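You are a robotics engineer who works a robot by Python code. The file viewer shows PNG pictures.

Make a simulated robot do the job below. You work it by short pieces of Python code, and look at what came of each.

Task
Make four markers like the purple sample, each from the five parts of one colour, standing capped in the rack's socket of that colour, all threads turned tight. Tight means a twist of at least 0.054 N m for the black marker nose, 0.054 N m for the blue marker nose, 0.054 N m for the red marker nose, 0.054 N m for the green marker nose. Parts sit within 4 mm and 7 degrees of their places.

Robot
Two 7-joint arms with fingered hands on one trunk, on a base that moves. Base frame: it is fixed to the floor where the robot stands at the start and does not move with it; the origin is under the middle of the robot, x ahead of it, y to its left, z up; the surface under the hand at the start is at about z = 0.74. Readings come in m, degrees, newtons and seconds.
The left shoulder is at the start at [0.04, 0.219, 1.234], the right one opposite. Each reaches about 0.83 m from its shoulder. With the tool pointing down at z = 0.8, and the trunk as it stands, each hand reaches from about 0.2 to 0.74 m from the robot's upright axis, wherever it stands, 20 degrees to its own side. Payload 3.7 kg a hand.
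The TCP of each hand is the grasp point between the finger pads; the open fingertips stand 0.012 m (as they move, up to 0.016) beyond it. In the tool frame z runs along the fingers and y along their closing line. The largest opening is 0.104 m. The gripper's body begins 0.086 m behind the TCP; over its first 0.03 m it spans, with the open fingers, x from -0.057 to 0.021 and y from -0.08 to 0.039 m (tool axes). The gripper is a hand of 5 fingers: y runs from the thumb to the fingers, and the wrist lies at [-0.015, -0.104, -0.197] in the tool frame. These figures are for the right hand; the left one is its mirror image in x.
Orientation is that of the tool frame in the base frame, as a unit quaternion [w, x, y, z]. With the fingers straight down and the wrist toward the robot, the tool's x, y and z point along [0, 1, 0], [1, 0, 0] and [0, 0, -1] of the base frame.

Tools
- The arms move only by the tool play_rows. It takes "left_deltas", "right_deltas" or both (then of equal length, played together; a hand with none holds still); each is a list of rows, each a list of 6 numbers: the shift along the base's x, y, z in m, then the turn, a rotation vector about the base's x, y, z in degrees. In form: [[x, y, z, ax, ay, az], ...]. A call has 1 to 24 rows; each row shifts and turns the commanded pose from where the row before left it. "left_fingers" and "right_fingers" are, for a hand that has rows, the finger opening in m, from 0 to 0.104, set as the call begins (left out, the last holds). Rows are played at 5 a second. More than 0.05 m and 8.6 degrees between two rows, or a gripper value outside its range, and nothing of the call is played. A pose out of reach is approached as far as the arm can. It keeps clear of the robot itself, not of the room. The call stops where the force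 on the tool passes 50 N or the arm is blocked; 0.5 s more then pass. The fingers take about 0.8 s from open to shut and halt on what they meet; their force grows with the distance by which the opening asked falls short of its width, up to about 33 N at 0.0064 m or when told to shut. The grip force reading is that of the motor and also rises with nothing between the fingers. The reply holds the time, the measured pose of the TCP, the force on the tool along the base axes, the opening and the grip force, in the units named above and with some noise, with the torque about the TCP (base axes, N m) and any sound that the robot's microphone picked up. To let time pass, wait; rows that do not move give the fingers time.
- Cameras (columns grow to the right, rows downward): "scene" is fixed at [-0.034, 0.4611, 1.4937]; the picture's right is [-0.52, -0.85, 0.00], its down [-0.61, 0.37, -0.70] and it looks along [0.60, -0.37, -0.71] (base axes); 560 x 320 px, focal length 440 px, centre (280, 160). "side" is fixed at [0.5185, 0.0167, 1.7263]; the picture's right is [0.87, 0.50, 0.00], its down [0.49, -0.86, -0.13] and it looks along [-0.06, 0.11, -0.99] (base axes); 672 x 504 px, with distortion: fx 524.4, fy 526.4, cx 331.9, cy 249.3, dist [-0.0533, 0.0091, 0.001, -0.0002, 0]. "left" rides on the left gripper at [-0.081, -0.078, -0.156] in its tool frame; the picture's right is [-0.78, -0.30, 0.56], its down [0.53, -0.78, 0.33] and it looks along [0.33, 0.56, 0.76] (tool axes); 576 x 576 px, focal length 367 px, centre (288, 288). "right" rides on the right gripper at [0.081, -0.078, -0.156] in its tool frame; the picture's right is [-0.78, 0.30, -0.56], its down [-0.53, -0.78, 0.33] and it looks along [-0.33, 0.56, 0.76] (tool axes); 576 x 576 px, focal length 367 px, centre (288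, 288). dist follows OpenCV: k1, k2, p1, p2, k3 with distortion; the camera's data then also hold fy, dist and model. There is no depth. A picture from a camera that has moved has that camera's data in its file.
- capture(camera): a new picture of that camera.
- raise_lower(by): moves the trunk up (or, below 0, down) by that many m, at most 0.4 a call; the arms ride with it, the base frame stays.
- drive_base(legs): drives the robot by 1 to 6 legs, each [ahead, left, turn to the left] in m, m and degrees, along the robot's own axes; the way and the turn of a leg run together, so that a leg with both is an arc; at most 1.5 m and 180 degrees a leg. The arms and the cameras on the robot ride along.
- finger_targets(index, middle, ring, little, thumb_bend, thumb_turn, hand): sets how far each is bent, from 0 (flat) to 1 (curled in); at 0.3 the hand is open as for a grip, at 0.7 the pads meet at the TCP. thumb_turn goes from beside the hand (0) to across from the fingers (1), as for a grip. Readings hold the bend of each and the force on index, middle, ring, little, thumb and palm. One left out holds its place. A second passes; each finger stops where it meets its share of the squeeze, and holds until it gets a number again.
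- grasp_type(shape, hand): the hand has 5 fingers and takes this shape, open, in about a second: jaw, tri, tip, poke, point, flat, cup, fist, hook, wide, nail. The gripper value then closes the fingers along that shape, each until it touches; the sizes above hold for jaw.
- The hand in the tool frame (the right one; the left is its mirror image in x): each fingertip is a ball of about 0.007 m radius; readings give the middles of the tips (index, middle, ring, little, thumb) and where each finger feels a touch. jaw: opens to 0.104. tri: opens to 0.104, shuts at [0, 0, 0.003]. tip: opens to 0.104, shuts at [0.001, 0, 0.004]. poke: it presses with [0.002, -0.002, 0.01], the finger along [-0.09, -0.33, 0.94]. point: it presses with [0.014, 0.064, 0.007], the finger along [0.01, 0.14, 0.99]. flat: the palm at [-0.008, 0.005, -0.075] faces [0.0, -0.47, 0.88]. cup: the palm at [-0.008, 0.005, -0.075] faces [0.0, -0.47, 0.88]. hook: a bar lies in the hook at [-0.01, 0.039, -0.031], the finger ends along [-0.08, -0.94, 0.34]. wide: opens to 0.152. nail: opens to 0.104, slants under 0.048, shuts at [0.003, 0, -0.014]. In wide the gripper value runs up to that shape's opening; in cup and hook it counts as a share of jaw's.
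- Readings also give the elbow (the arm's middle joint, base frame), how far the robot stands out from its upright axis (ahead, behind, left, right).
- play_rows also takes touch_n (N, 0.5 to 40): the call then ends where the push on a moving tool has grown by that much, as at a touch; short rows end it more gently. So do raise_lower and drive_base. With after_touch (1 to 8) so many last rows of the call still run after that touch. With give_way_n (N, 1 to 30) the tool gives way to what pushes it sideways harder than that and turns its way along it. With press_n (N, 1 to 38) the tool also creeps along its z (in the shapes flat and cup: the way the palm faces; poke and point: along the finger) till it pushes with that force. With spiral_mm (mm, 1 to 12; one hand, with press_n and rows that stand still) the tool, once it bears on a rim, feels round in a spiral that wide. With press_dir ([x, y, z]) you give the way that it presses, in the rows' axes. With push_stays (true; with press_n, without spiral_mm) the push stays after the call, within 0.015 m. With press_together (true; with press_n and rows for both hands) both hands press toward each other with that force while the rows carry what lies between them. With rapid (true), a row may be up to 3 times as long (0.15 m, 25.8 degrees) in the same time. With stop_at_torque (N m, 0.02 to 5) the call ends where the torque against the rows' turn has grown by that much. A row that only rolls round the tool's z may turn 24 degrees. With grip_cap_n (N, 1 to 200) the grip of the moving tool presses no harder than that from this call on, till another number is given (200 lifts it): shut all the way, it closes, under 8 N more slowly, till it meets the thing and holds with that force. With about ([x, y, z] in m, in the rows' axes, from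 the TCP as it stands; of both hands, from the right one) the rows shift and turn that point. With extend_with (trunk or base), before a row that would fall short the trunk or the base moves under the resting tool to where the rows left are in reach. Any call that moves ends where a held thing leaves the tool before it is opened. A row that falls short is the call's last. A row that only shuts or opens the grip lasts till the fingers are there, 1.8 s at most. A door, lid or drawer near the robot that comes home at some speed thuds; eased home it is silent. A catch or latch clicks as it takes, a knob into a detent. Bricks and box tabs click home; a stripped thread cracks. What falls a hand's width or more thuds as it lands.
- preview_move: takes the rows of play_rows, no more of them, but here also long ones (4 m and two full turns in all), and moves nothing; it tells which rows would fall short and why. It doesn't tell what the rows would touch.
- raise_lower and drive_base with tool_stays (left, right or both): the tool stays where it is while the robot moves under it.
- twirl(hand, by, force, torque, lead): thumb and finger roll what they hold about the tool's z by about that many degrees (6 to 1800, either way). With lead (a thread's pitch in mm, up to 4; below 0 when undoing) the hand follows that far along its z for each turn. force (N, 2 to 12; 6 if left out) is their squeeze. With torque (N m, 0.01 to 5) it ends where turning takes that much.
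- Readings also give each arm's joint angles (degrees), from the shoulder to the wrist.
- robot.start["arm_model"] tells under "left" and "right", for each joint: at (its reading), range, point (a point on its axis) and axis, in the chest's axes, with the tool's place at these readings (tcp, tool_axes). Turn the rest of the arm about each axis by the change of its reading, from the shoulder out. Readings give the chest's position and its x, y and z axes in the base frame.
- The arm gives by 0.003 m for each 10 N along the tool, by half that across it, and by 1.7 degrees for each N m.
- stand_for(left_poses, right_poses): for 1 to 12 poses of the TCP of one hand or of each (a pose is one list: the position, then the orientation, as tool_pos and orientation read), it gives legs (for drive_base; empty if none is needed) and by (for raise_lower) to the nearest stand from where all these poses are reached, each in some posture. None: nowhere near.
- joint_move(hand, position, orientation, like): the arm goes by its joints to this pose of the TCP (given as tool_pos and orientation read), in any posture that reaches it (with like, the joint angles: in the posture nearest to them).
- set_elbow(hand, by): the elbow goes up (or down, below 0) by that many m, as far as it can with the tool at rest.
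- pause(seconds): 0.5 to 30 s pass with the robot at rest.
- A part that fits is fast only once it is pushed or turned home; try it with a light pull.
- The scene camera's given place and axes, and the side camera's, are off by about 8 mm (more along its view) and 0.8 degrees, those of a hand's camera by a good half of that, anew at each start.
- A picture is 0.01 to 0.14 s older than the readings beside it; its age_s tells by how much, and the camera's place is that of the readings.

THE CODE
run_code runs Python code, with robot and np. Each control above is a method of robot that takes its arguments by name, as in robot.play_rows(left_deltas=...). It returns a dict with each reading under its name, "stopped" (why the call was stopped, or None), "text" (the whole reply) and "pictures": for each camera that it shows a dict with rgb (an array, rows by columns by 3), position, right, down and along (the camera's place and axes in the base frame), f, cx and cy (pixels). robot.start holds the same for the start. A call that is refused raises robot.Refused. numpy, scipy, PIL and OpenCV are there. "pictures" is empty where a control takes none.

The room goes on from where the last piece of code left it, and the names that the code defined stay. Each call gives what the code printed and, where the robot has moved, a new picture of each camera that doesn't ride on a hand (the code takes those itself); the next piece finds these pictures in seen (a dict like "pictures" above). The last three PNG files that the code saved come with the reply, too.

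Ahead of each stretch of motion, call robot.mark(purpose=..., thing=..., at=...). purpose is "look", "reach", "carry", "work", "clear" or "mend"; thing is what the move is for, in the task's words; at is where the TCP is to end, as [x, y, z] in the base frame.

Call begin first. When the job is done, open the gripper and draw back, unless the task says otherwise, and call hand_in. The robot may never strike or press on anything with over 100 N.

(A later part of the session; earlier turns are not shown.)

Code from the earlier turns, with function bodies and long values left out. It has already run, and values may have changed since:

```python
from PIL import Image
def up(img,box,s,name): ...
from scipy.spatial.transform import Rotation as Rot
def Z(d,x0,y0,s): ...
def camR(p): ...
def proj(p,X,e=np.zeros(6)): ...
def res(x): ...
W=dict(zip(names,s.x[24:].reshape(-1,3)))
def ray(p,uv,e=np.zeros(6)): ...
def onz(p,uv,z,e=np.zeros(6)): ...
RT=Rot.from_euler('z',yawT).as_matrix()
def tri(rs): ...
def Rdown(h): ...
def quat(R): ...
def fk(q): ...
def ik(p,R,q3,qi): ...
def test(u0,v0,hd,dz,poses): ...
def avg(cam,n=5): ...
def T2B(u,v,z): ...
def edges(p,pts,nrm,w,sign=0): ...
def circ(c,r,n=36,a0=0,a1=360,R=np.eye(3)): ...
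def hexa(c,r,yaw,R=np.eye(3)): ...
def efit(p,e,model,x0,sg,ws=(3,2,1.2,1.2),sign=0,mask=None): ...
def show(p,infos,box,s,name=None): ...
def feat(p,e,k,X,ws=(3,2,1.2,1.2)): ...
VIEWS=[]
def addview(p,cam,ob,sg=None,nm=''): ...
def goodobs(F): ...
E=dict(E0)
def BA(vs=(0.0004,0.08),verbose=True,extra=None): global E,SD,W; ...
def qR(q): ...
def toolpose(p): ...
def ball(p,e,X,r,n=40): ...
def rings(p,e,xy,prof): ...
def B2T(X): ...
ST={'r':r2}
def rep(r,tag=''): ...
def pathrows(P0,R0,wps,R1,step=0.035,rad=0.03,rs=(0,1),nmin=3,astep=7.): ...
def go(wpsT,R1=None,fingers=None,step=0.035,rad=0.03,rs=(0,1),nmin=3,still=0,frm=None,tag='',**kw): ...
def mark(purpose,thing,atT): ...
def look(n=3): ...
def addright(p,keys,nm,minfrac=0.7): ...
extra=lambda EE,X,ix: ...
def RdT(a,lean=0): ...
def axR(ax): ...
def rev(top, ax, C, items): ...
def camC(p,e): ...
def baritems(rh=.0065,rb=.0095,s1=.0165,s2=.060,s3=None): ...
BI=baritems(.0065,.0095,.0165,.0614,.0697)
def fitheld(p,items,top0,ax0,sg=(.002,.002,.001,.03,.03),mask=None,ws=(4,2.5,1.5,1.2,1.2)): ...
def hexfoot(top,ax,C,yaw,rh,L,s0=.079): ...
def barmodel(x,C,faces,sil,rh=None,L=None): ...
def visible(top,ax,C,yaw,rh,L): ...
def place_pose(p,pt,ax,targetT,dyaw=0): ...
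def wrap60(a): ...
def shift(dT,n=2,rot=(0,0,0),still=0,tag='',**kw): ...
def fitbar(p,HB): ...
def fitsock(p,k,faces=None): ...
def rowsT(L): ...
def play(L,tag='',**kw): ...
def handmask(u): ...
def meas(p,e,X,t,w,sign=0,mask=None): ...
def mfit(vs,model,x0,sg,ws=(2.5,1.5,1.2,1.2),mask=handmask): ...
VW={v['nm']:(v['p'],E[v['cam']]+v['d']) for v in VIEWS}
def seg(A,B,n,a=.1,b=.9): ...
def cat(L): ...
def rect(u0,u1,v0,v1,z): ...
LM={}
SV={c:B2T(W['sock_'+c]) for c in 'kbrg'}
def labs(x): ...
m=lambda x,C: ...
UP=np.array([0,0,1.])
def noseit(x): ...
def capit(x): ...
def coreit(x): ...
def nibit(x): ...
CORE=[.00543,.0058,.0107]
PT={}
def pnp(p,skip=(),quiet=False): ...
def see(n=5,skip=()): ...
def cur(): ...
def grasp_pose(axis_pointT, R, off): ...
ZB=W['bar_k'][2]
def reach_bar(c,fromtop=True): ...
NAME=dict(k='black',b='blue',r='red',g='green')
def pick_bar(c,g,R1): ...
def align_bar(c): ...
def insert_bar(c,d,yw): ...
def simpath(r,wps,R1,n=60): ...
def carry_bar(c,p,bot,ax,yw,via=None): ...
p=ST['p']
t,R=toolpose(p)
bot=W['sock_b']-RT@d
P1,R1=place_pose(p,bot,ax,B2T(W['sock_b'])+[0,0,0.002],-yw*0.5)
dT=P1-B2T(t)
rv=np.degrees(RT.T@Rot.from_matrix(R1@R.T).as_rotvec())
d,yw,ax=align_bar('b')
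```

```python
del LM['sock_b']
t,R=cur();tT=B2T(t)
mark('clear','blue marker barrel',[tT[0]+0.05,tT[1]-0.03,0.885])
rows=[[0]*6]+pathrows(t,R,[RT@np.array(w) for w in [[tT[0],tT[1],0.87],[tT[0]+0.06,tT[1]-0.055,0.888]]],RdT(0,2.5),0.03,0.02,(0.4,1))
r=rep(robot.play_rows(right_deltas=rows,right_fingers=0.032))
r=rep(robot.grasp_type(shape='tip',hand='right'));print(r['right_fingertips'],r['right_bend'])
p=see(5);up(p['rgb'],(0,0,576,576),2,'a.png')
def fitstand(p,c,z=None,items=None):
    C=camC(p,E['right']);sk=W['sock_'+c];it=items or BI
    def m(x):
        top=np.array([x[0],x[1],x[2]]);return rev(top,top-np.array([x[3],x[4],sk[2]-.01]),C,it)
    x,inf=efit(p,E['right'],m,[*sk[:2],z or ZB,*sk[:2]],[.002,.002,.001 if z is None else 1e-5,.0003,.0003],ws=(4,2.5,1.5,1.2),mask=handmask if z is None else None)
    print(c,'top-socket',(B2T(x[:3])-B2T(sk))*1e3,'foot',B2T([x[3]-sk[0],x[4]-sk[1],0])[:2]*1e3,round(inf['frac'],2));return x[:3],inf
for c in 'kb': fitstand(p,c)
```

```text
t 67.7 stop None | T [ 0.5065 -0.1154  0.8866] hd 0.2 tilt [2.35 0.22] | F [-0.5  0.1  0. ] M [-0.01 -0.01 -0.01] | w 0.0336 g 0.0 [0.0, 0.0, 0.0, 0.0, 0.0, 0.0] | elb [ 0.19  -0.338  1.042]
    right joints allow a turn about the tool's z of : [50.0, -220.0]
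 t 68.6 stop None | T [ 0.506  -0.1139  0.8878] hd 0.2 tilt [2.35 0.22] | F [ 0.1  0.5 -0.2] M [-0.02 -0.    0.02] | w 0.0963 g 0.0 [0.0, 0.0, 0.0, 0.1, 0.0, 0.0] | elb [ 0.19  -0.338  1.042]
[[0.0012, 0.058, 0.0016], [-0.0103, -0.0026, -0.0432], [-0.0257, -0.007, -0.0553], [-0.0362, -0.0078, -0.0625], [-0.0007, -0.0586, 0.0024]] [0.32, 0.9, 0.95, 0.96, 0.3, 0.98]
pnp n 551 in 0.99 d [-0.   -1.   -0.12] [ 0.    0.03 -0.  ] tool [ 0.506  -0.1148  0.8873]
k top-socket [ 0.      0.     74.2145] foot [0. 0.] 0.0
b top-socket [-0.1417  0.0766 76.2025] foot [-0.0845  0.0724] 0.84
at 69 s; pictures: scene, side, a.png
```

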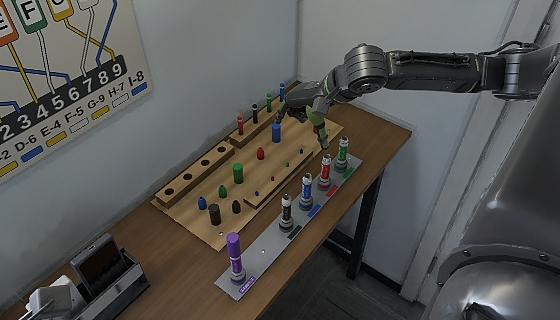

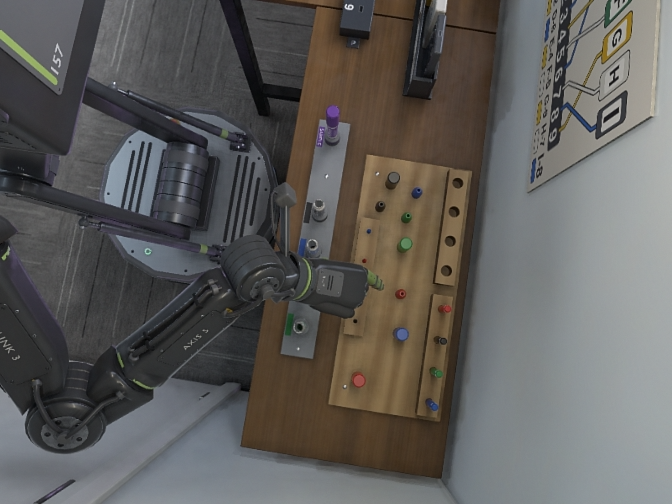

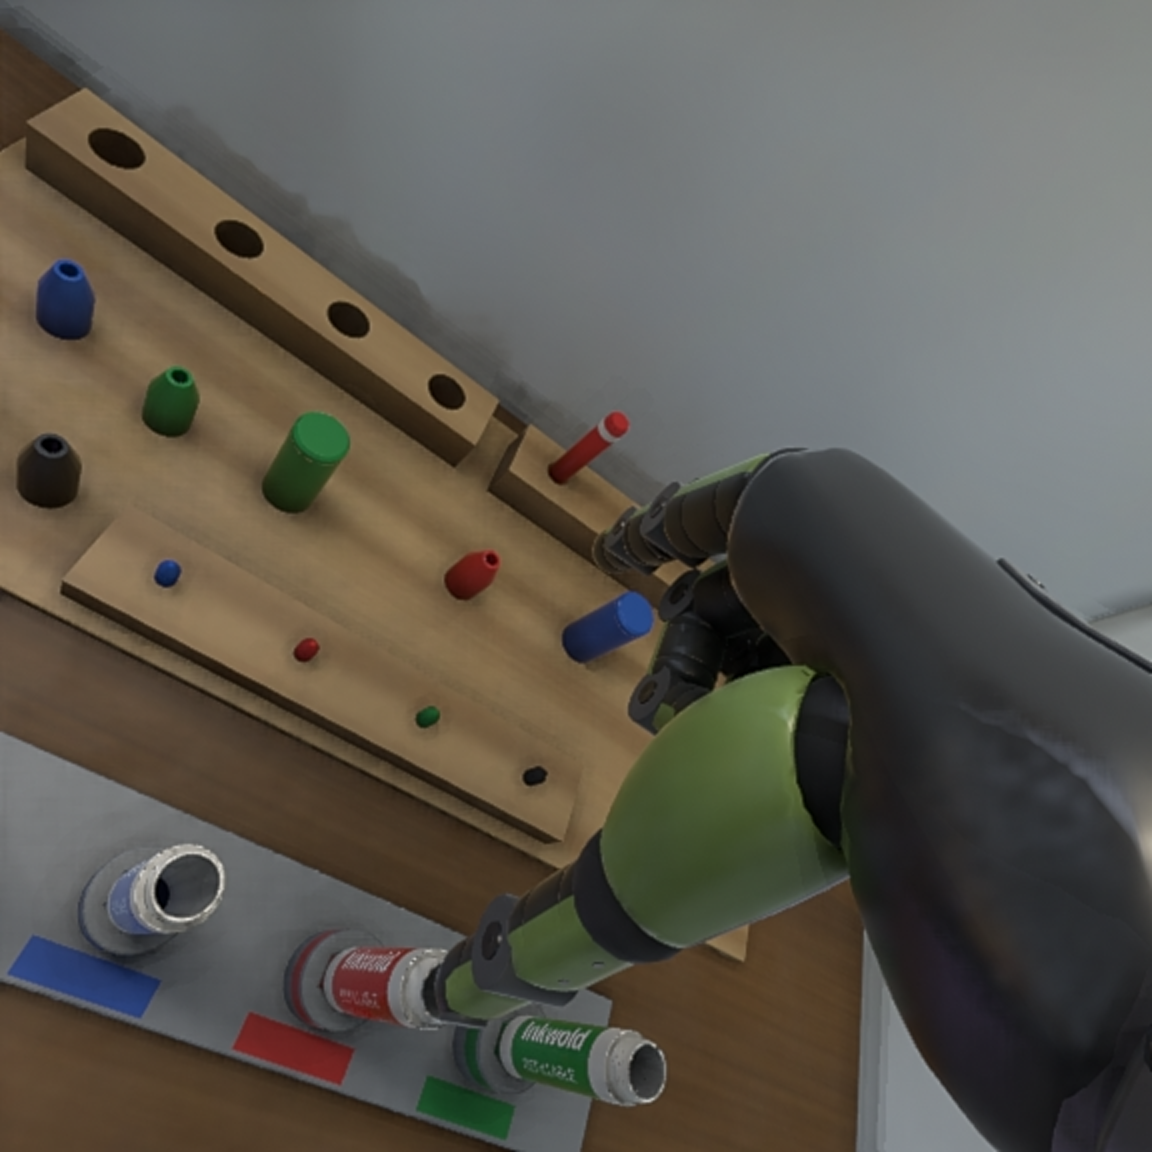

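```python
def fitstand(p,c,z=None,items=None,e=None,mask=None,z0=None):
    e=E['right'] if e is None else e
    C=camC(p,e);sk=W['sock_'+c];it=items or BI
    def m(x):
        top=np.array([x[0],x[1],x[2]]);return rev(top,top-np.array([x[3],x[4],sk[2]-.01]),C,it)
    x,inf=efit(p,e,m,[*sk[:2],z or z0 or ZB,*sk[:2]],[.002,.002,.002 if z is None else 1e-5,.0003,.0003],ws=(4,2.5,1.5,1.2) if p['rgb'].shape[0]==576 else (1.5,1,1),mask=mask)
    print(c,'top-socket',(B2T(x[:3])-B2T(sk))*1e3,'foot',B2T([x[3]-sk[0],x[4]-sk[1],0])[:2]*1e3,round(inf['frac'],2));return x[:3],inf
L=[fitstand(p,c)[1] for c in 'brg'];show(p,L,(30,400,340,570),4,'a.png')
sc=avg('scene',8);es=E['scene']+VIEWS[1]['d']
L=[fitstand(sc,c,e=es)[1] for c in 'kbrg']
L=sum([rings(sc,es,W['sock_'+c],[(.0065,ZB),(.0095,ZB-.0614)]) for c in 'kbrg'],[])
show(sc,L,(270,130,360,240),10,'b.png');
```

```text
b top-socket [-0.137   0.0766 76.222 ] foot [-0.0842  0.0596] 0.86
r top-socket [ 0.097   0.0135 74.4996] foot [ 0.1111 -0.0895] 0.75
g top-socket [ 0.2685 -0.8622 73.145 ] foot [ 0.414 -0.323] 0.98
k top-socket [ 0.4075  0.7714 74.1248] foot [0.4752 0.2621] 0.89
b top-socket [-0.5063  0.3919 74.5513] foot [0.6229 1.1105] 0.93
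r top-socket [ 0.0406 -0.4137 73.4043] foot [ 1.2832 -0.2959] 0.94
g top-socket [ 0.3678 -0.9596 72.5186] foot [ 1.3372 -0.3616] 0.84
at 69 s; pictures: a.png, b.png
```

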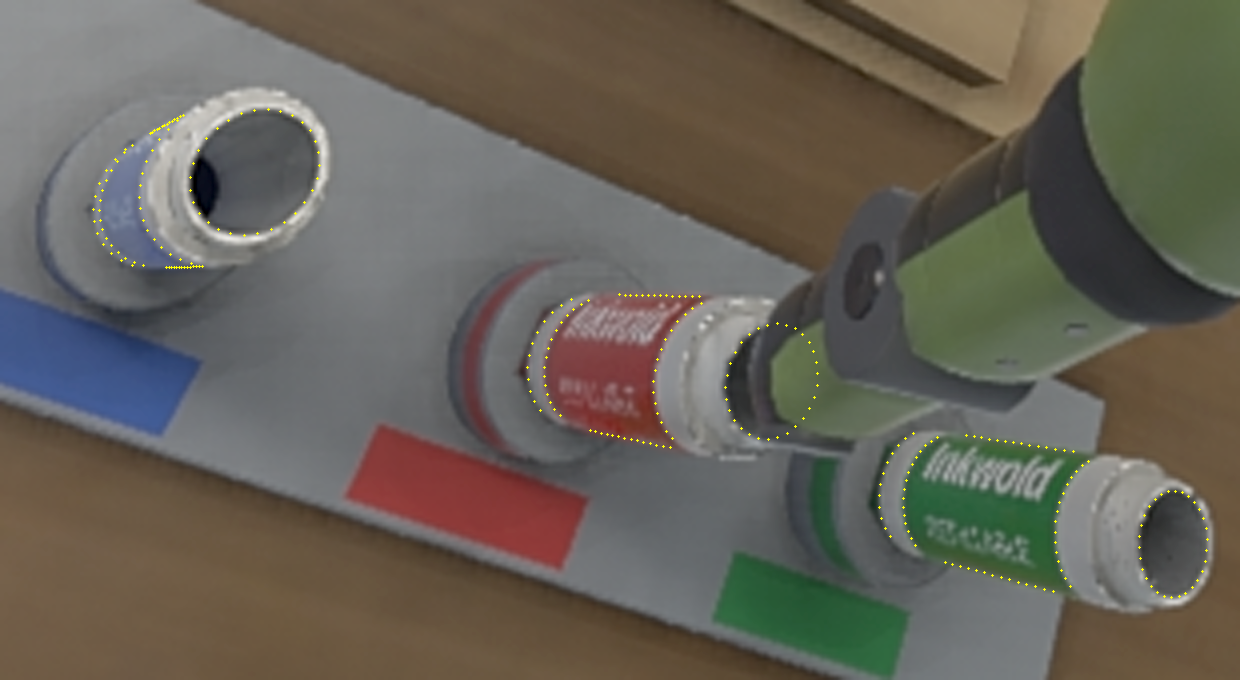

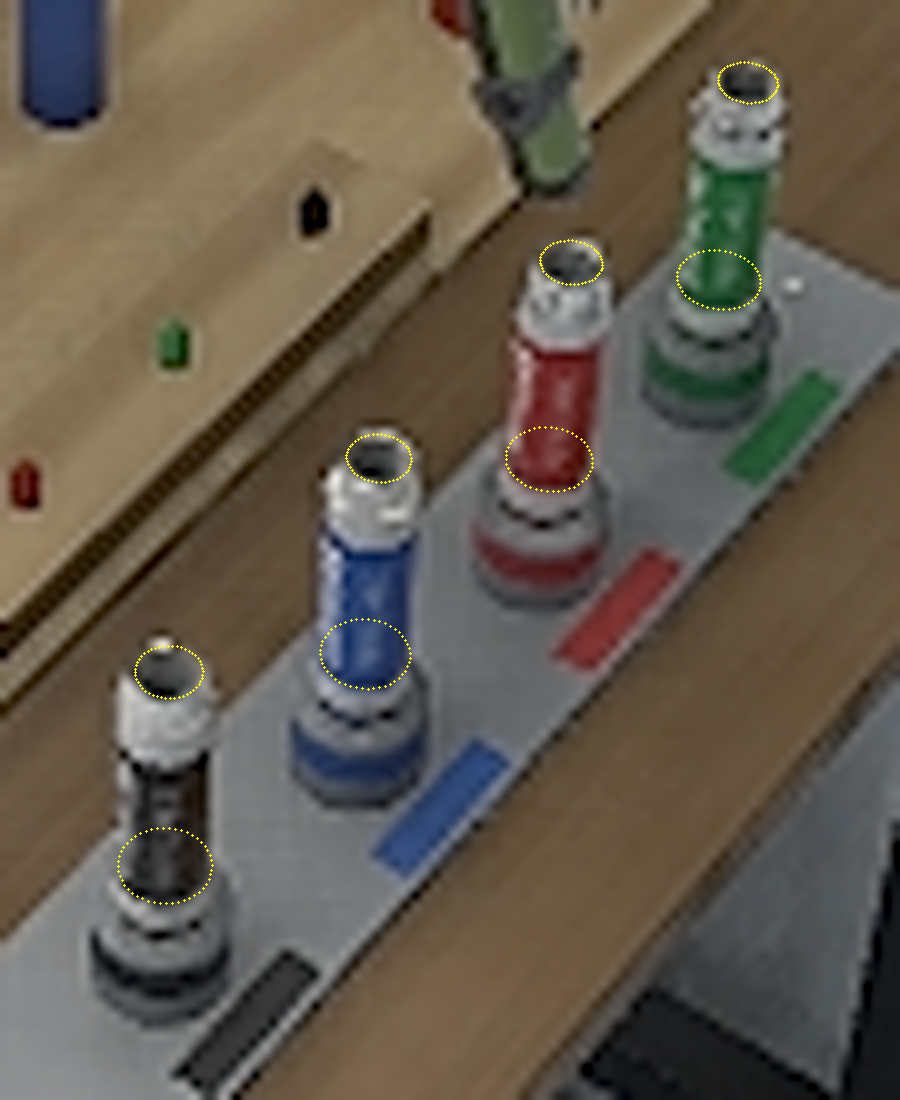

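```python
for c in 'bgkr':
    x,i=mfit([(p,E['right'])]+([VW['F']] if c=='r' else []),lambda x,C:circ(np.array([x[0],x[1],.7683]),x[2],20),[*PT['bar_'+c][:2],.0102],[.0005,.0005,.0005]);print(c,B2T([x[0],x[1],0])-B2T(PT['bar_'+c]),x[2],i)
    LM['hole_'+c]=lambda C,m=circ(np.array([x[0],x[1],.7683]),x[2],20):m
cb=B2T(PT['core_b']);print(ST['r']['right_joint angles'])
for hd in (0,-10,-20):
    q,o=simpath(ST['r'],[[cb[0],cb[1],0.86],[cb[0],cb[1],0.818]],RdT(hd,2.5));print(hd,q.round(1),o[-1],o[o[:,1].argmin()])
    q,o=simpath(ST['r'],[[.4465,-.2,0.92]],RdT(hd,2.5));print('  sock_g high',q.round(1),o[-1],o[o[:,1].argmin()])
```

```text
b [ 0.0007  0.0002 -0.8408] 0.009930563167015764 {'n': 20, 'frac': np.float64(1.0), 'med': np.float64(0.10047472656829792)}
g [ 0.0005  0.0002 -0.8408] 0.009812361482583245 {'n': 20, 'frac': np.float64(1.0), 'med': np.float64(0.09621963257409653)}
k [ 0.0005  0.     -0.8408] 0.009766425291114536 {'n': 20, 'frac': np.float64(1.0), 'med': np.float64(0.09154102088611393)}
r [ 0.0004 -0.0001 -0.8408] 0.009696559754063286 {'n': 40, 'frac': np.float64(1.0), 'med': np.float64(0.09523592956703994)}
[25.0, 49.0, -40.6, 117.9, 24.0, -73.1, 50.6]
0 [ 48.3  32.7 -39.2  47.6  31.1 -49.4  30.7] [ 0.2946 -0.2689  1.0621] [ 0.1893 -0.3407  1.0431]
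  sock_g high [ 15.2  62.4 -29.9 129.9  26.3 -84.2  69.6] [ 0.1389 -0.3869  1.0866] [ 0.1389 -0.3869  1.0866]
-10 [ 48.6  30.6 -38.5  47.6  22.4 -54.2  43.7] [ 0.2996 -0.2586  1.0593] [ 0.1896 -0.34    1.0424]
  sock_g high [ 16.7  56.9 -30.2 129.6  21.7 -94.4  75.6] [ 0.15   -0.3703  1.0632] [ 0.15   -0.3703  1.0632]
-20 [ 49.6  27.8 -38.1  45.7  15.6 -59.2  54.7] [ 0.3078 -0.2452  1.0592] [ 0.1898 -0.3392  1.0416]
  sock_g high [  18.5   51.4  -30.5  128.4   17.4 -103.9   80.8] [ 0.1626 -0.3514  1.0424] [ 0.1626 -0.3514  1.0424]
at 69 s; pictures: none, as the robot has not moved
```

```python
def reach_core(c,hd=-10,release=None):
    t,R=cur();tT=B2T(t);R1=RdT(hd,2.0);b=B2T(PT['core_'+c]);g=grasp_pose(b-[0,0,0.008],R1,[0.0003,0.0008,0.0035])
    wp=[[g[0]-0.004,g[1],0.856],[g[0],g[1],0.836]]
    pre=[]
    if release: wp=[[tT[0],tT[1],0.874]]+wp;pre=[[0]*6];mark('clear',release,wp[0])
    rows=pre+pathrows(t,R,[RT@np.array(w) for w in wp],R1,0.036,0.018,(0.1,0.85))
    mark('reach',NAME[c]+' marker ink core',g)
    r=rep(robot.play_rows(right_deltas=rows,right_fingers=0.024),'reach')
    t,R=cur();d=g-B2T(t);print('left',d)
    r=play([[d[0]*.8,d[1]*.8,d[2]*0.3],[0,0,d[2]*0.45],[0,0,d[2]*0.25]],'down')
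    p=see(4);t,R=toolpose(p);tt=R.T@(PT['core_'+c]-t);print('top in tool',tt,r['right_fingertips'][0],r['right_fingertips'][4])
    bs=[ball(p,E['right'],t+R@np.array(r['right_fingertips'][i]),0.007) for i in (0,4)]+[proj(p,rev(PT['core_'+c],UP,camC(p,E['right']),coreit(CORE))[0],E['right'])]
    show(p,bs,(200,290,350,430),7,'a.png');return tt,p
tt,p=reach_core('b')
```

```text
reach t 71.2 stop None | T [ 0.6931 -0.2953  0.8354] hd -10.3 tilt [ 1.87 -0.53] | F [ 0.2 -0.3  0.9] M [-0.01  0.01  0.  ] | w 0.0218 g 0.0 [0.0, 0.1, 0.1, 0.1, 0.0, 0.0] | elb [ 0.288 -0.279  1.07 ]
    right joints allow a turn about the tool's z of : [60.0, -30.0]
pnp n 107 in 0.74 d [ 0.44 -1.43  0.33] [-0.1   0.07  0.17] tool [ 0.6931 -0.2951  0.8357]
left [-0.0016  0.0004 -0.0177]
down t 72.8 stop None | T [ 0.6917 -0.2939  0.8173] hd -10.3 tilt [ 1.87 -0.53] | F [-0.3 -0.4  0.8] M [ 0.01 -0.   -0.04] | w 0.022 g 0.1 [0.0, 0.0, 0.0, 0.1, 0.0, 0.2] | elb [ 0.286 -0.277  1.066]
    right joints allow a turn about the tool's z of : [60.0, -20.0]
pnp n 96 in 0.78 d [-0.42 -0.14  1.17] [-0.14  0.02  0.24] tool [ 0.6921 -0.2948  0.8175]
top in tool [ 0.0003  0.0004 -0.0051] [0.0008, 0.0184, 0.0034] [0.0, -0.0201, 0.0031]
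at 73 s; pictures: scene, side, a.png
```

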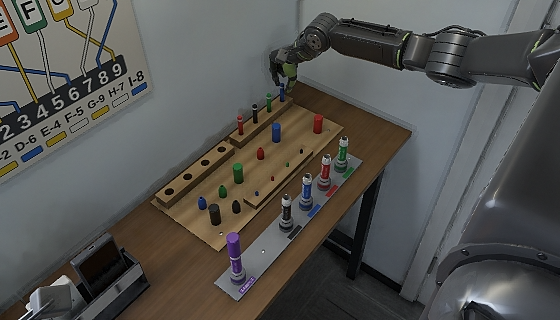

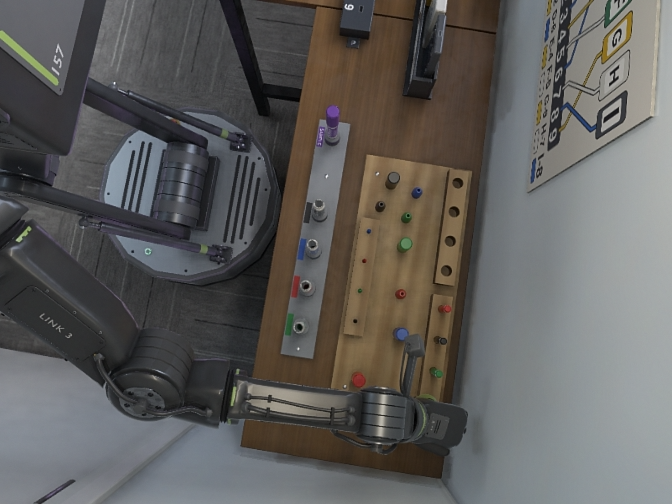

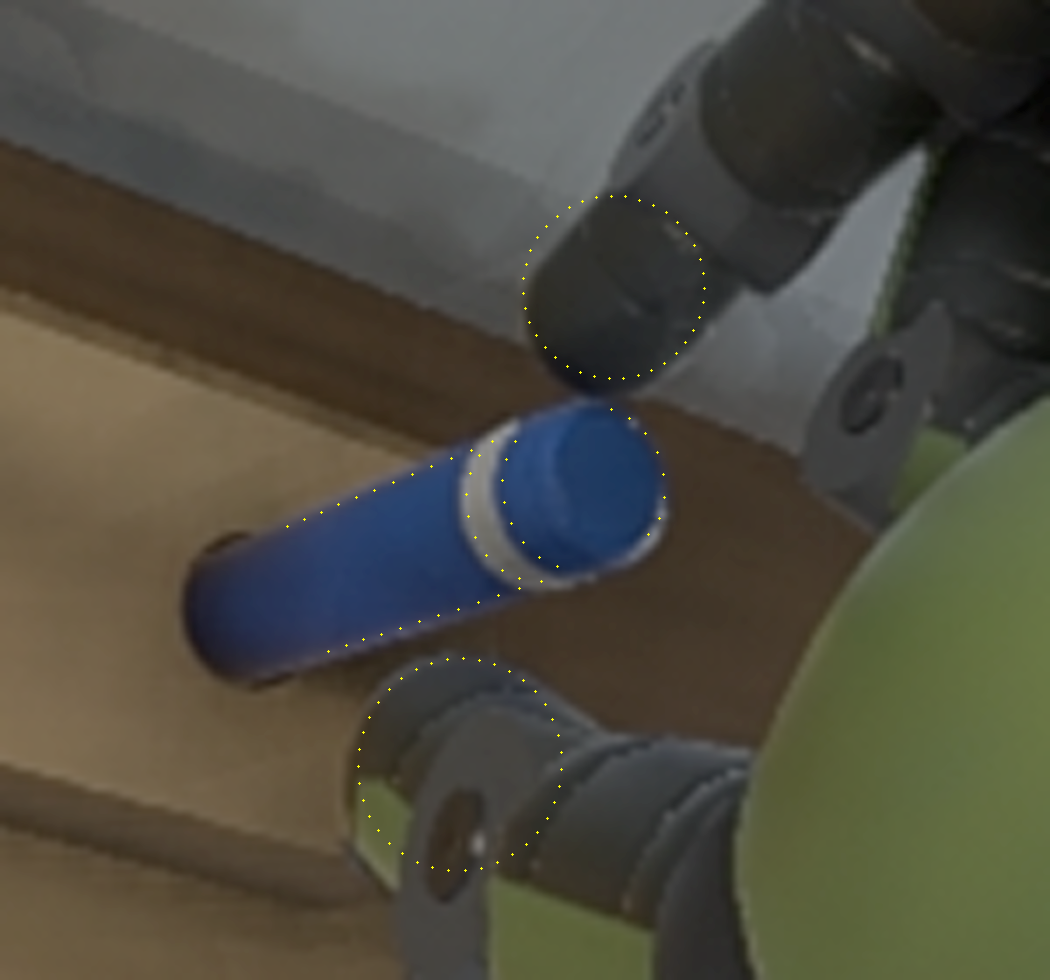

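```python
def lift_core(c,p):
    r=rep(robot.play_rows(right_deltas=[[0]*6]*2,right_fingers=0.0,grip_cap_n=8),'grip');print(r['right_fingertips'][0],r['right_fingertips'][4])
    assert 0.003<r['right_gripper_width']<0.014
    del LM['core_'+c];t,R=toolpose(p);tT=B2T(t)
    mark('carry',NAME[c]+' marker ink core',[SV[c][0],SV[c][1],0.852])
    r=go([[tT[0],tT[1],tT[2]+0.03],[tT[0]-0.02,tT[1]+0.012,tT[2]+0.056]],step=0.02,rad=0.01,frm=(t,R),tag='lift')
    return see(6)
pg=p;p=lift_core('b',p)
show(p,[],(200,290,350,430),7,'a.png');
```

```text
grip t 74.1 stop None | T [ 0.6918 -0.2942  0.8173] hd -10.3 tilt [ 1.87 -0.53] | F [ 0.2 -0.6 -0.3] M [ 0.01 -0.    0.02] | w 0.0079 g 7.8 [7.3, 0.1, 0.0, 0.0, 7.3, 0.0] | elb [ 0.286 -0.277  1.066]
    left_mean force : [0.1, -0.32, -0.26]
    right_mean force : [0.05, 0.01, 0.13]
    right_touch : [[0.0012, 0.0038, 0.0047], None, None, None, [-0.0001, -0.0069, 0.0022]]
    right joints allow a turn about the tool's z of : [60.0, -20.0]
[0.0027, 0.0095, 0.0045] [-0.0004, -0.013, 0.0024]
lift t 75.6 stop None | T [ 0.6727 -0.2822  0.8735] hd -10.1 tilt [ 1.87 -0.52] | F [-0.6  0.8  0.5] M [-0.02  0.01  0.01] | w 0.0068 g 7.9 [7.8, 0.0, 0.0, 0.1, 7.8, 0.1] | elb [ 0.263 -0.307  1.074]
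    right_touch : [[0.0006, 0.004, 0.0042], None, None, None, [-0.0007, -0.0065, 0.0028]]
    right joints allow a turn about the tool's z of : [80.0, -50.0]
pnp n 162 in 0.75 d [ 0.22  0.4  -0.16] [-0.06  0.11  0.06] tool [ 0.6709 -0.2823  0.8749]
at 76 s; pictures: scene, side, a.png
```

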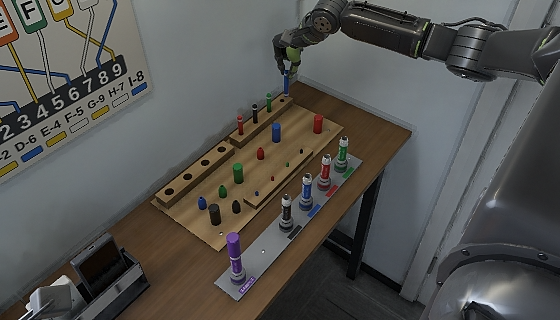

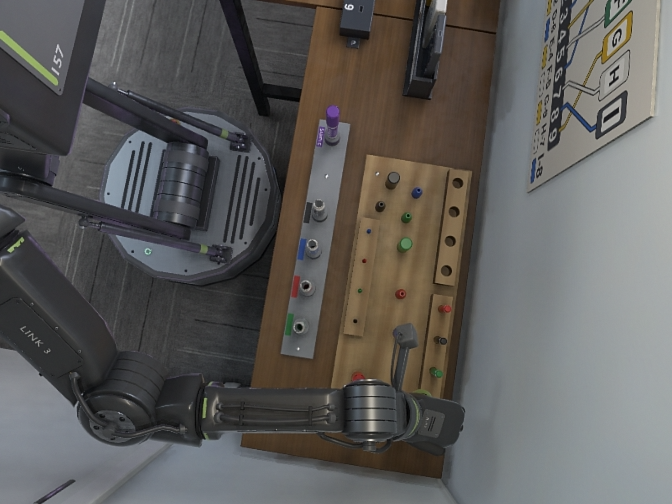

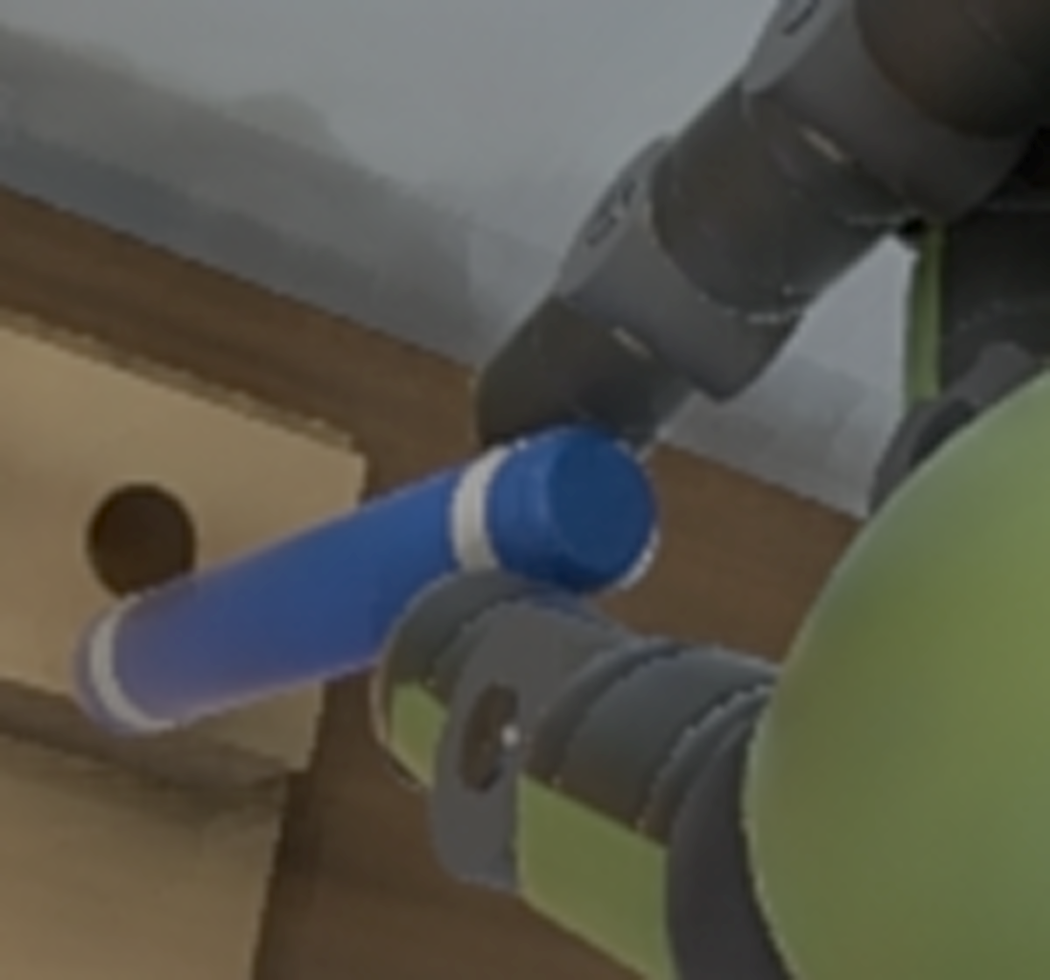

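```python
def coreheld(L): return [('c',.00503,0.0005,110,260,10),('c',.00543,.0058,-60,20,8),('c',.00543,.0107,-60,20,8),('s',.00543,0.014,.00543,L-.013,(-1,),14),('s',.00543,0.028,.00543,L-.013,(1,),12),('c',.00543,L-.0107,-65,75,12),('c',.00543,L-.0058,-65,75,12),('c',.00543,L-.001,-60,70,8)]
t,R=toolpose(p);sc=avg('scene',8)
def m(x,C): return rev(t+R@np.array([x[0],x[1],tt[2]]),np.array([x[2],x[3],1.]),C,coreheld(x[4]))
for L0 in (0.074,0.076,0.078):
    x,inf=efit(p,E['right'],lambda x:m(x,camC(p,E['right'])),[0.0003,-0.001,0,0,L0],[.002,.002,.03,.03,1e-5],ws=(4,2.5,1.5,1.2))
    ax=np.array([x[2],x[3],1.]);top=t+R@np.array([x[0],x[1],tt[2]])
    x2,inf2=efit(sc,es,lambda y:rev(top+np.array([y[0],y[1],0]),ax,camC(sc,es),coreheld(y[2])[3:]),[0,0,L0],[.0003,.0003,.003],ws=(1.5,1,1))
    print(L0,x[:2],np.degrees(B2T(ax)[:2]),inf['frac'],inf['rms'],'scene',x2)
    if L0==0.076: show(p,[inf],(200,290,350,430),7,'a.png');show(sc,[rings(sc,es,(top-ax*.076)[:2],[(.0054,top[2]-.076)])[0],rings(sc,es,top[:2],[(.0054,top[2])])[0]],(265,50,310,110),16,'b.png')
```

```text
0.074 [ 0.0009 -0.0017] [-0.0401  0.3015] 0.6547619047619048 0.23591287002080327 scene [0.     0.0001 0.0743]
0.076 [ 0.001  -0.0018] [-0.5339  1.0425] 0.7023809523809523 0.2596382405189162 scene [0.0001 0.0001 0.075 ]
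0.078 [ 0.0008 -0.0017] [0.1109 0.0286] 0.7380952380952381 0.2643172390112795 scene [0.     0.0001 0.0788]
at 76 s; pictures: a.png, b.png
```

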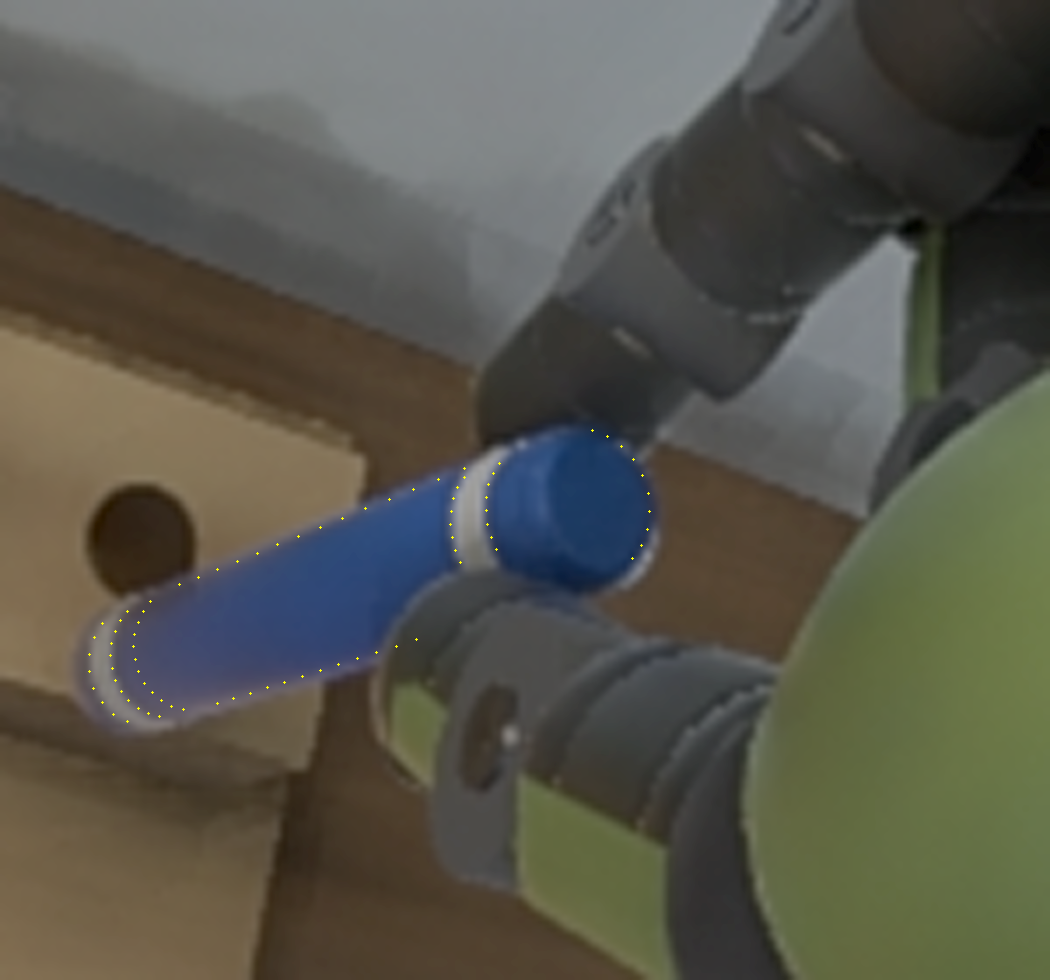

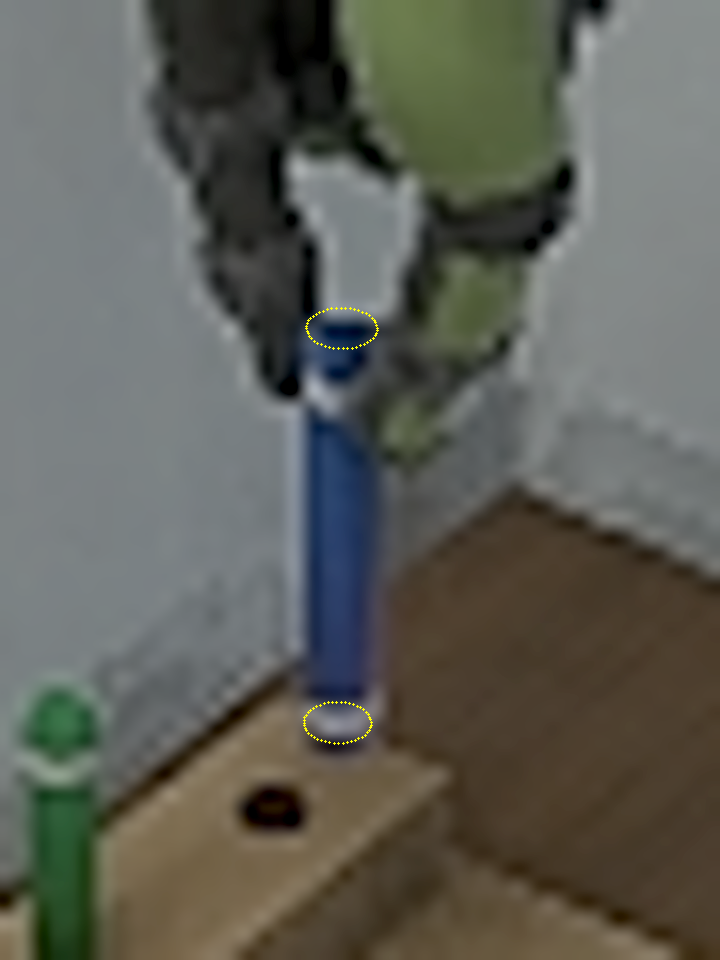

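```python
LC=0.078;HC={}
def fitin(p,H,items,L,sg=(.002,.002,.03,.03),ws=(3,2,1.5,1.2),mask=None):
    t,R=toolpose(p);C=camC(p,E['right']);zt=H['top'][2];a0=R@H['ax']
    m=lambda y:rev(t+R@np.array([y[0],y[1],zt]),np.array([y[2],y[3],1.]),C,items)
    y,inf=efit(p,E['right'],m,[*H['top'][:2],*(a0[:2]/a0[2])],sg,ws=ws,mask=mask)
    ax=np.array([y[2],y[3],1.]);ax/=np.linalg.norm(ax);H['top']=np.array([y[0],y[1],zt]);H['ax']=R.T@ax;bot=t+R@H['top']-ax*L
    print('held: top',H['top']*1e3,'tilt',np.degrees(B2T(ax)[:2]).round(2),'bot',B2T(bot),round(inf['frac'],2),round(inf['rms'],2));return bot,ax,inf
def elbow_pred(wps,R1):
    q,o=simpath(ST['r'],wps,R1);print('elbow will be',o[-1].round(3),'min v %.3f'%o[:,1].min(),'q',q.round(0));return o[:,1].min()
def barfit(p,c,top_items=None):
    it=[('c',.0065,0,-75,75,14),('c',.0095,.0165,-60,65,16),('c',.0095,.0614,-60,65,16),('c',.0095,.0697,-60,65,12),('s',.0095,.02,.0095,.058,(1,-1),14)]
    return fitstand(p,c,z=ZB,items=top_items or it)
def align_core(c):
    p=see(6);bot,ax,inf=fitin(p,HC,coreheld(LC),LC,sg=(.001,.001,.015,.015),ws=(2,1.5,1.2));top,inf2=barfit(p,c);d=B2T(top-bot);print('to mouth',d*1e3)
    u=proj(p,top,E['right'])[0];bx=(u[0]-55,u[1]-35,u[0]+35,u[1]+45)
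    Image.fromarray(np.hstack([show(p,[inf,inf2],bx,7),show(p,[],bx,7)])).save('a.png');return d,ax
def carry_core(c,p,tt,hd=-10):
    t,R=toolpose(p);HC.update(top=np.array([0.0008,-0.0015,tt[2]]),ax=R.T@UP)
    bot,ax,inf=fitin(p,HC,coreheld(LC),LC,ws=(2.5,2,1.5,1.2));show(p,[inf],(200,290,350,430),5,'b.png')
    assert np.hypot(*ax[:2])<0.1
    Rt=RT.T@R;h0=np.degrees(np.arctan2(Rt[1,1],Rt[0,1]))
    P1,R1=place_pose(p,bot,ax,[SV[c][0],SV[c][1],ZB+0.003],hd-h0);tT=B2T(t);dr=(tT-P1)[:2];dr/=np.linalg.norm(dr)
    wp=[[*(tT+(P1-tT)*0.3)[:2],0.922],[*(P1[:2]+dr*0.02),P1[2]+0.016],P1]
    assert elbow_pred(wp,R1)>-0.37
    r=go(wp,R1,rad=0.04,step=0.032,frm=(t,R),tag='carry');print('aim',P1)
    return align_core(c)
d,ax=carry_core('b',p,tt)
```

```text
held: top [ 0.8506 -1.7126 -5.0595] tilt [0.11 0.02] bot [ 0.6691 -0.2811  0.8018] 0.71 0.25
elbow will be [ 0.23  -0.266  1.001] min v -0.329 q [  30.   33.  -49.  128.    7. -115.   80.]
carry t 78.8 stop None | T [ 0.4477 -0.0602  0.9176] hd -9.7 tilt [ 1.9  -0.11] | F [ 0.6 -0.1 -0.3] M [-0.01 -0.01  0.01] | w 0.0055 g 8.1 [7.7, 0.0, 0.0, 0.0, 7.9, 0.0] | elb [ 0.209 -0.308  1.023]
    right_touch : [[0.0005, 0.0048, 0.0035], None, None, None, [0.0012, -0.0071, 0.0029]]
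    right joints allow a turn about the tool's z of : [20.0, -250.0]
aim [ 0.448  -0.0613  0.9168]
pnp n 717 in 0.99 d [0.06 0.2  0.84] [ 0.07  0.02 -0.04] tool [ 0.4481 -0.0608  0.917 ]
held: top [ 1.6257 -1.8731 -5.0595] tilt [-0.52 -0.3 ] bot [ 0.4471 -0.0584  0.844 ] 0.76 0.28
b top-socket [ 0.0589 -0.043  74.2147] foot [ 0.03   -0.0682] 0.88
to mouth [-0.7606 -1.7937 -3.2589]
at 79 s; pictures: scene, side, b.png, a.png
```

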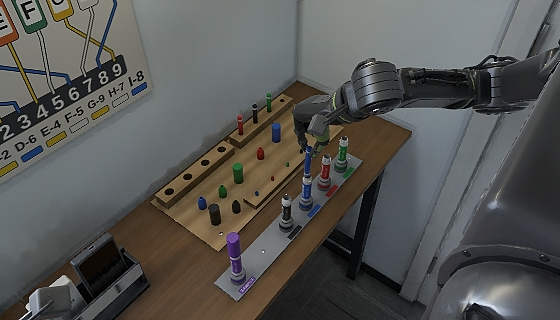

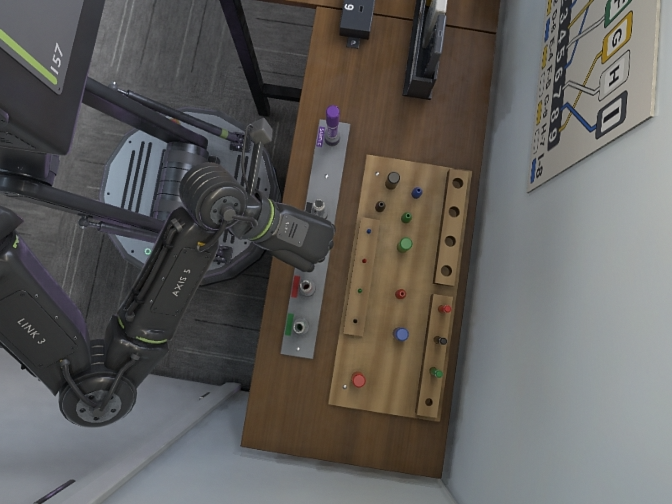

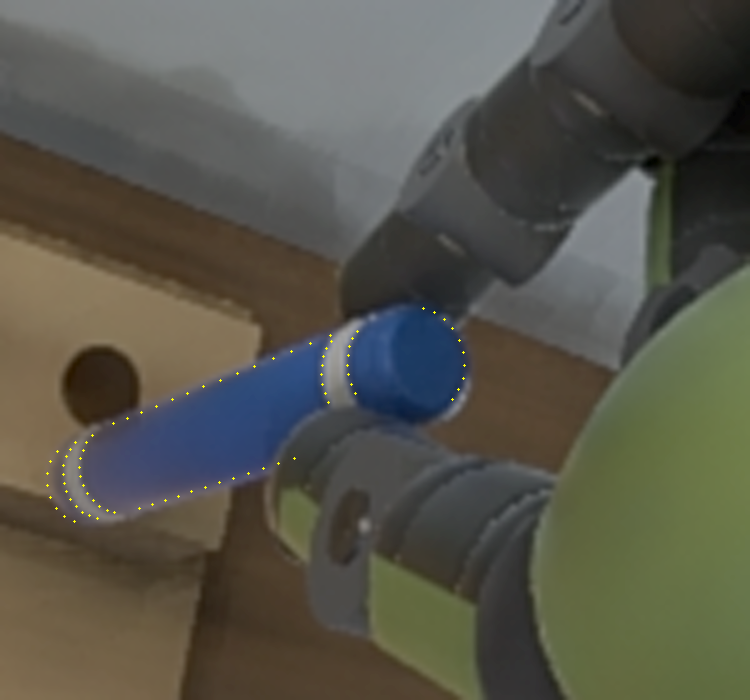

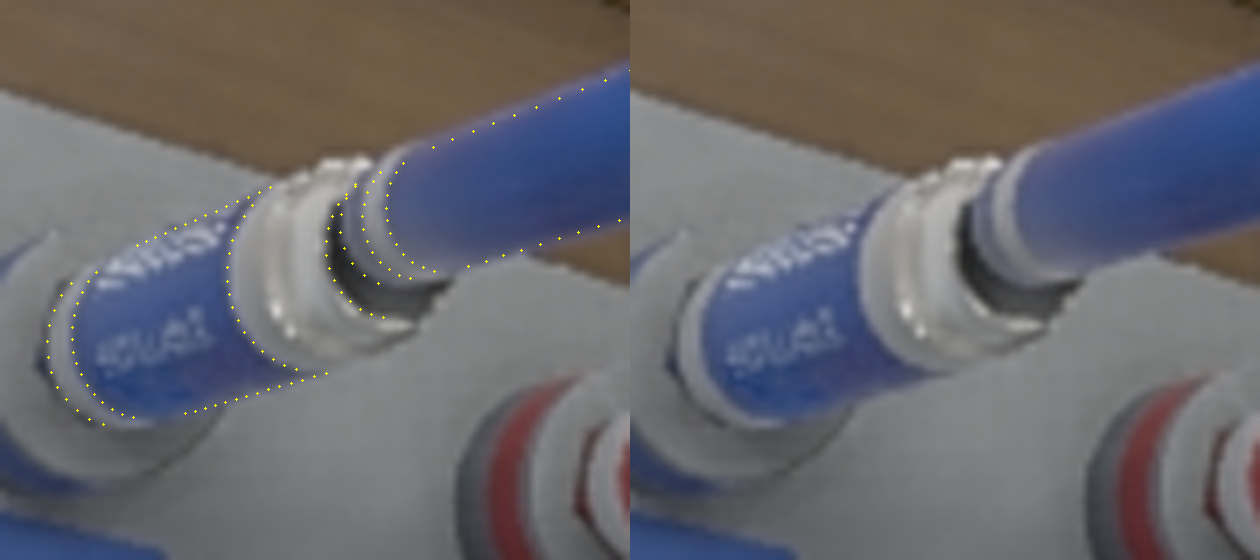

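```python
def insert_core(c,d):
    t=B2T(cur()[0]);rest=0.8545-(t[2]+d[2]-0.003)
    r=play([[d[0],d[1],0],[0,0,d[2]*0.5],[0,0,d[2]*0.5-0.003]]+[[0,0,rest/11]]*11,'insert',touch_n=2.5)
    p=see(4);show(p,[],(190,290,350,430),6,'a.png');return r
r=insert_core('b',d)
```

```text
insert t 82.0 stop None | T [ 0.4462 -0.0632  0.854 ] hd -9.7 tilt [ 1.7  -0.22] | F [ 0.1 -0.  -0.1] M [ 0.05 -0.01  0.  ] | w 0.0055 g 8.4 [7.8, 0.0, 0.1, 0.0, 7.8, 0.1] | elb [ 0.184 -0.31   1.01 ]
    right_touch : [[0.0008, 0.0048, 0.0035], None, None, None, [0.0006, -0.0075, 0.0026]]
    right joints allow a turn about the tool's z of : [40.0, -250.0]
pnp n 739 in 0.99 d [ 1.3  -0.35  1.17] [-0.02 -0.03 -0.05] tool [ 0.4472 -0.0633  0.8547]
at 82 s; pictures: scene, side, a.png
```

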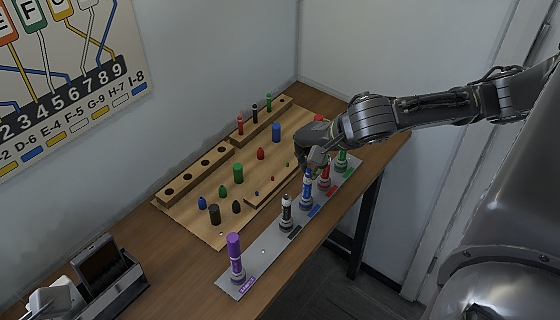

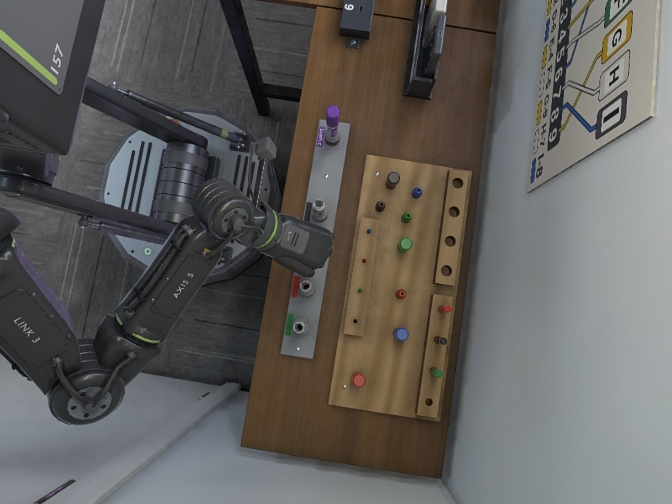

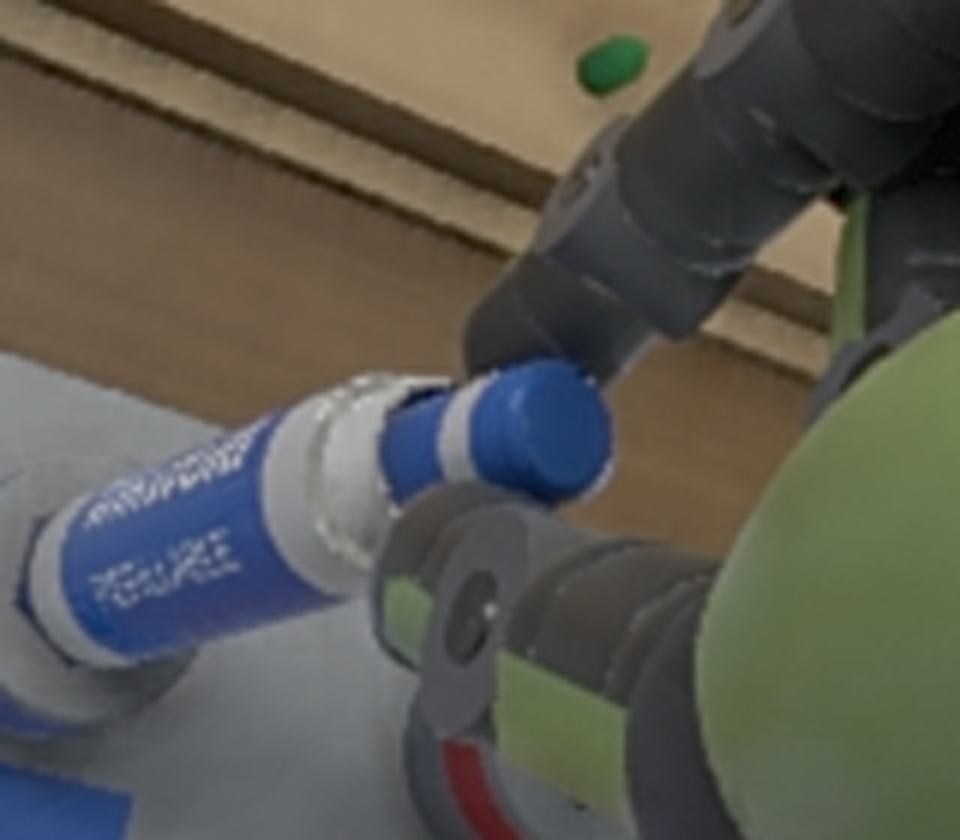

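```python
tt,p=reach_core('g',release='blue marker ink core')
sc=avg('scene',5);up(sc['rgb'],(270,130,360,240),9,'b.png')
elbow_pred([[0.6,-0.23,0.92],[.4465,-.2,0.93],[.4465,-.2,0.917]],RdT(-15,2))
```

```text
reach t 85.8 stop None | T [ 0.6905 -0.2388  0.836 ] hd -10.0 tilt [ 1.92 -0.37] | F [-0.2 -0.2  0.1] M [ 0.05  0.01 -0.01] | w 0.0242 g 0.1 [0.0, 0.0, 0.0, 0.0, 0.0, 0.1] | elb [ 0.287 -0.277  1.065]
    right joints allow a turn about the tool's z of : [70.0, -50.0]
pnp n 159 in 0.72 d [-0.94 -0.18  0.39] [ 0.01  0.53 -0.18] tool [ 0.6904 -0.2387  0.8365]
left [ 0.0004 -0.0006 -0.0185]
down t 86.7 stop None | T [ 0.6913 -0.2386  0.8166] hd -10.1 tilt [ 1.97 -0.47] | F [0.7 0.2 0.3] M [ 0.01  0.01 -0.04] | w 0.0242 g 0.1 [0.1, 0.0, 0.0, 0.0, 0.1, 0.0] | elb [ 0.293 -0.272  1.059]
    right joints allow a turn about the tool's z of : [60.0, -40.0]
pnp n 147 in 0.73 d [-2.33 -1.11  0.41] [-0.07  0.25  0.  ] tool [ 0.6916 -0.2394  0.8175]
top in tool [ 0.0002  0.0003 -0.0051] [0.0004, 0.0193, 0.0037] [0.0003, -0.0204, 0.0027]
elbow will be [ 0.163 -0.373  1.077] min v -0.374 q [ 22.  59. -37. 129.  22. -97.  83.]
at 87 s; pictures: scene, side, a.png, b.png
```

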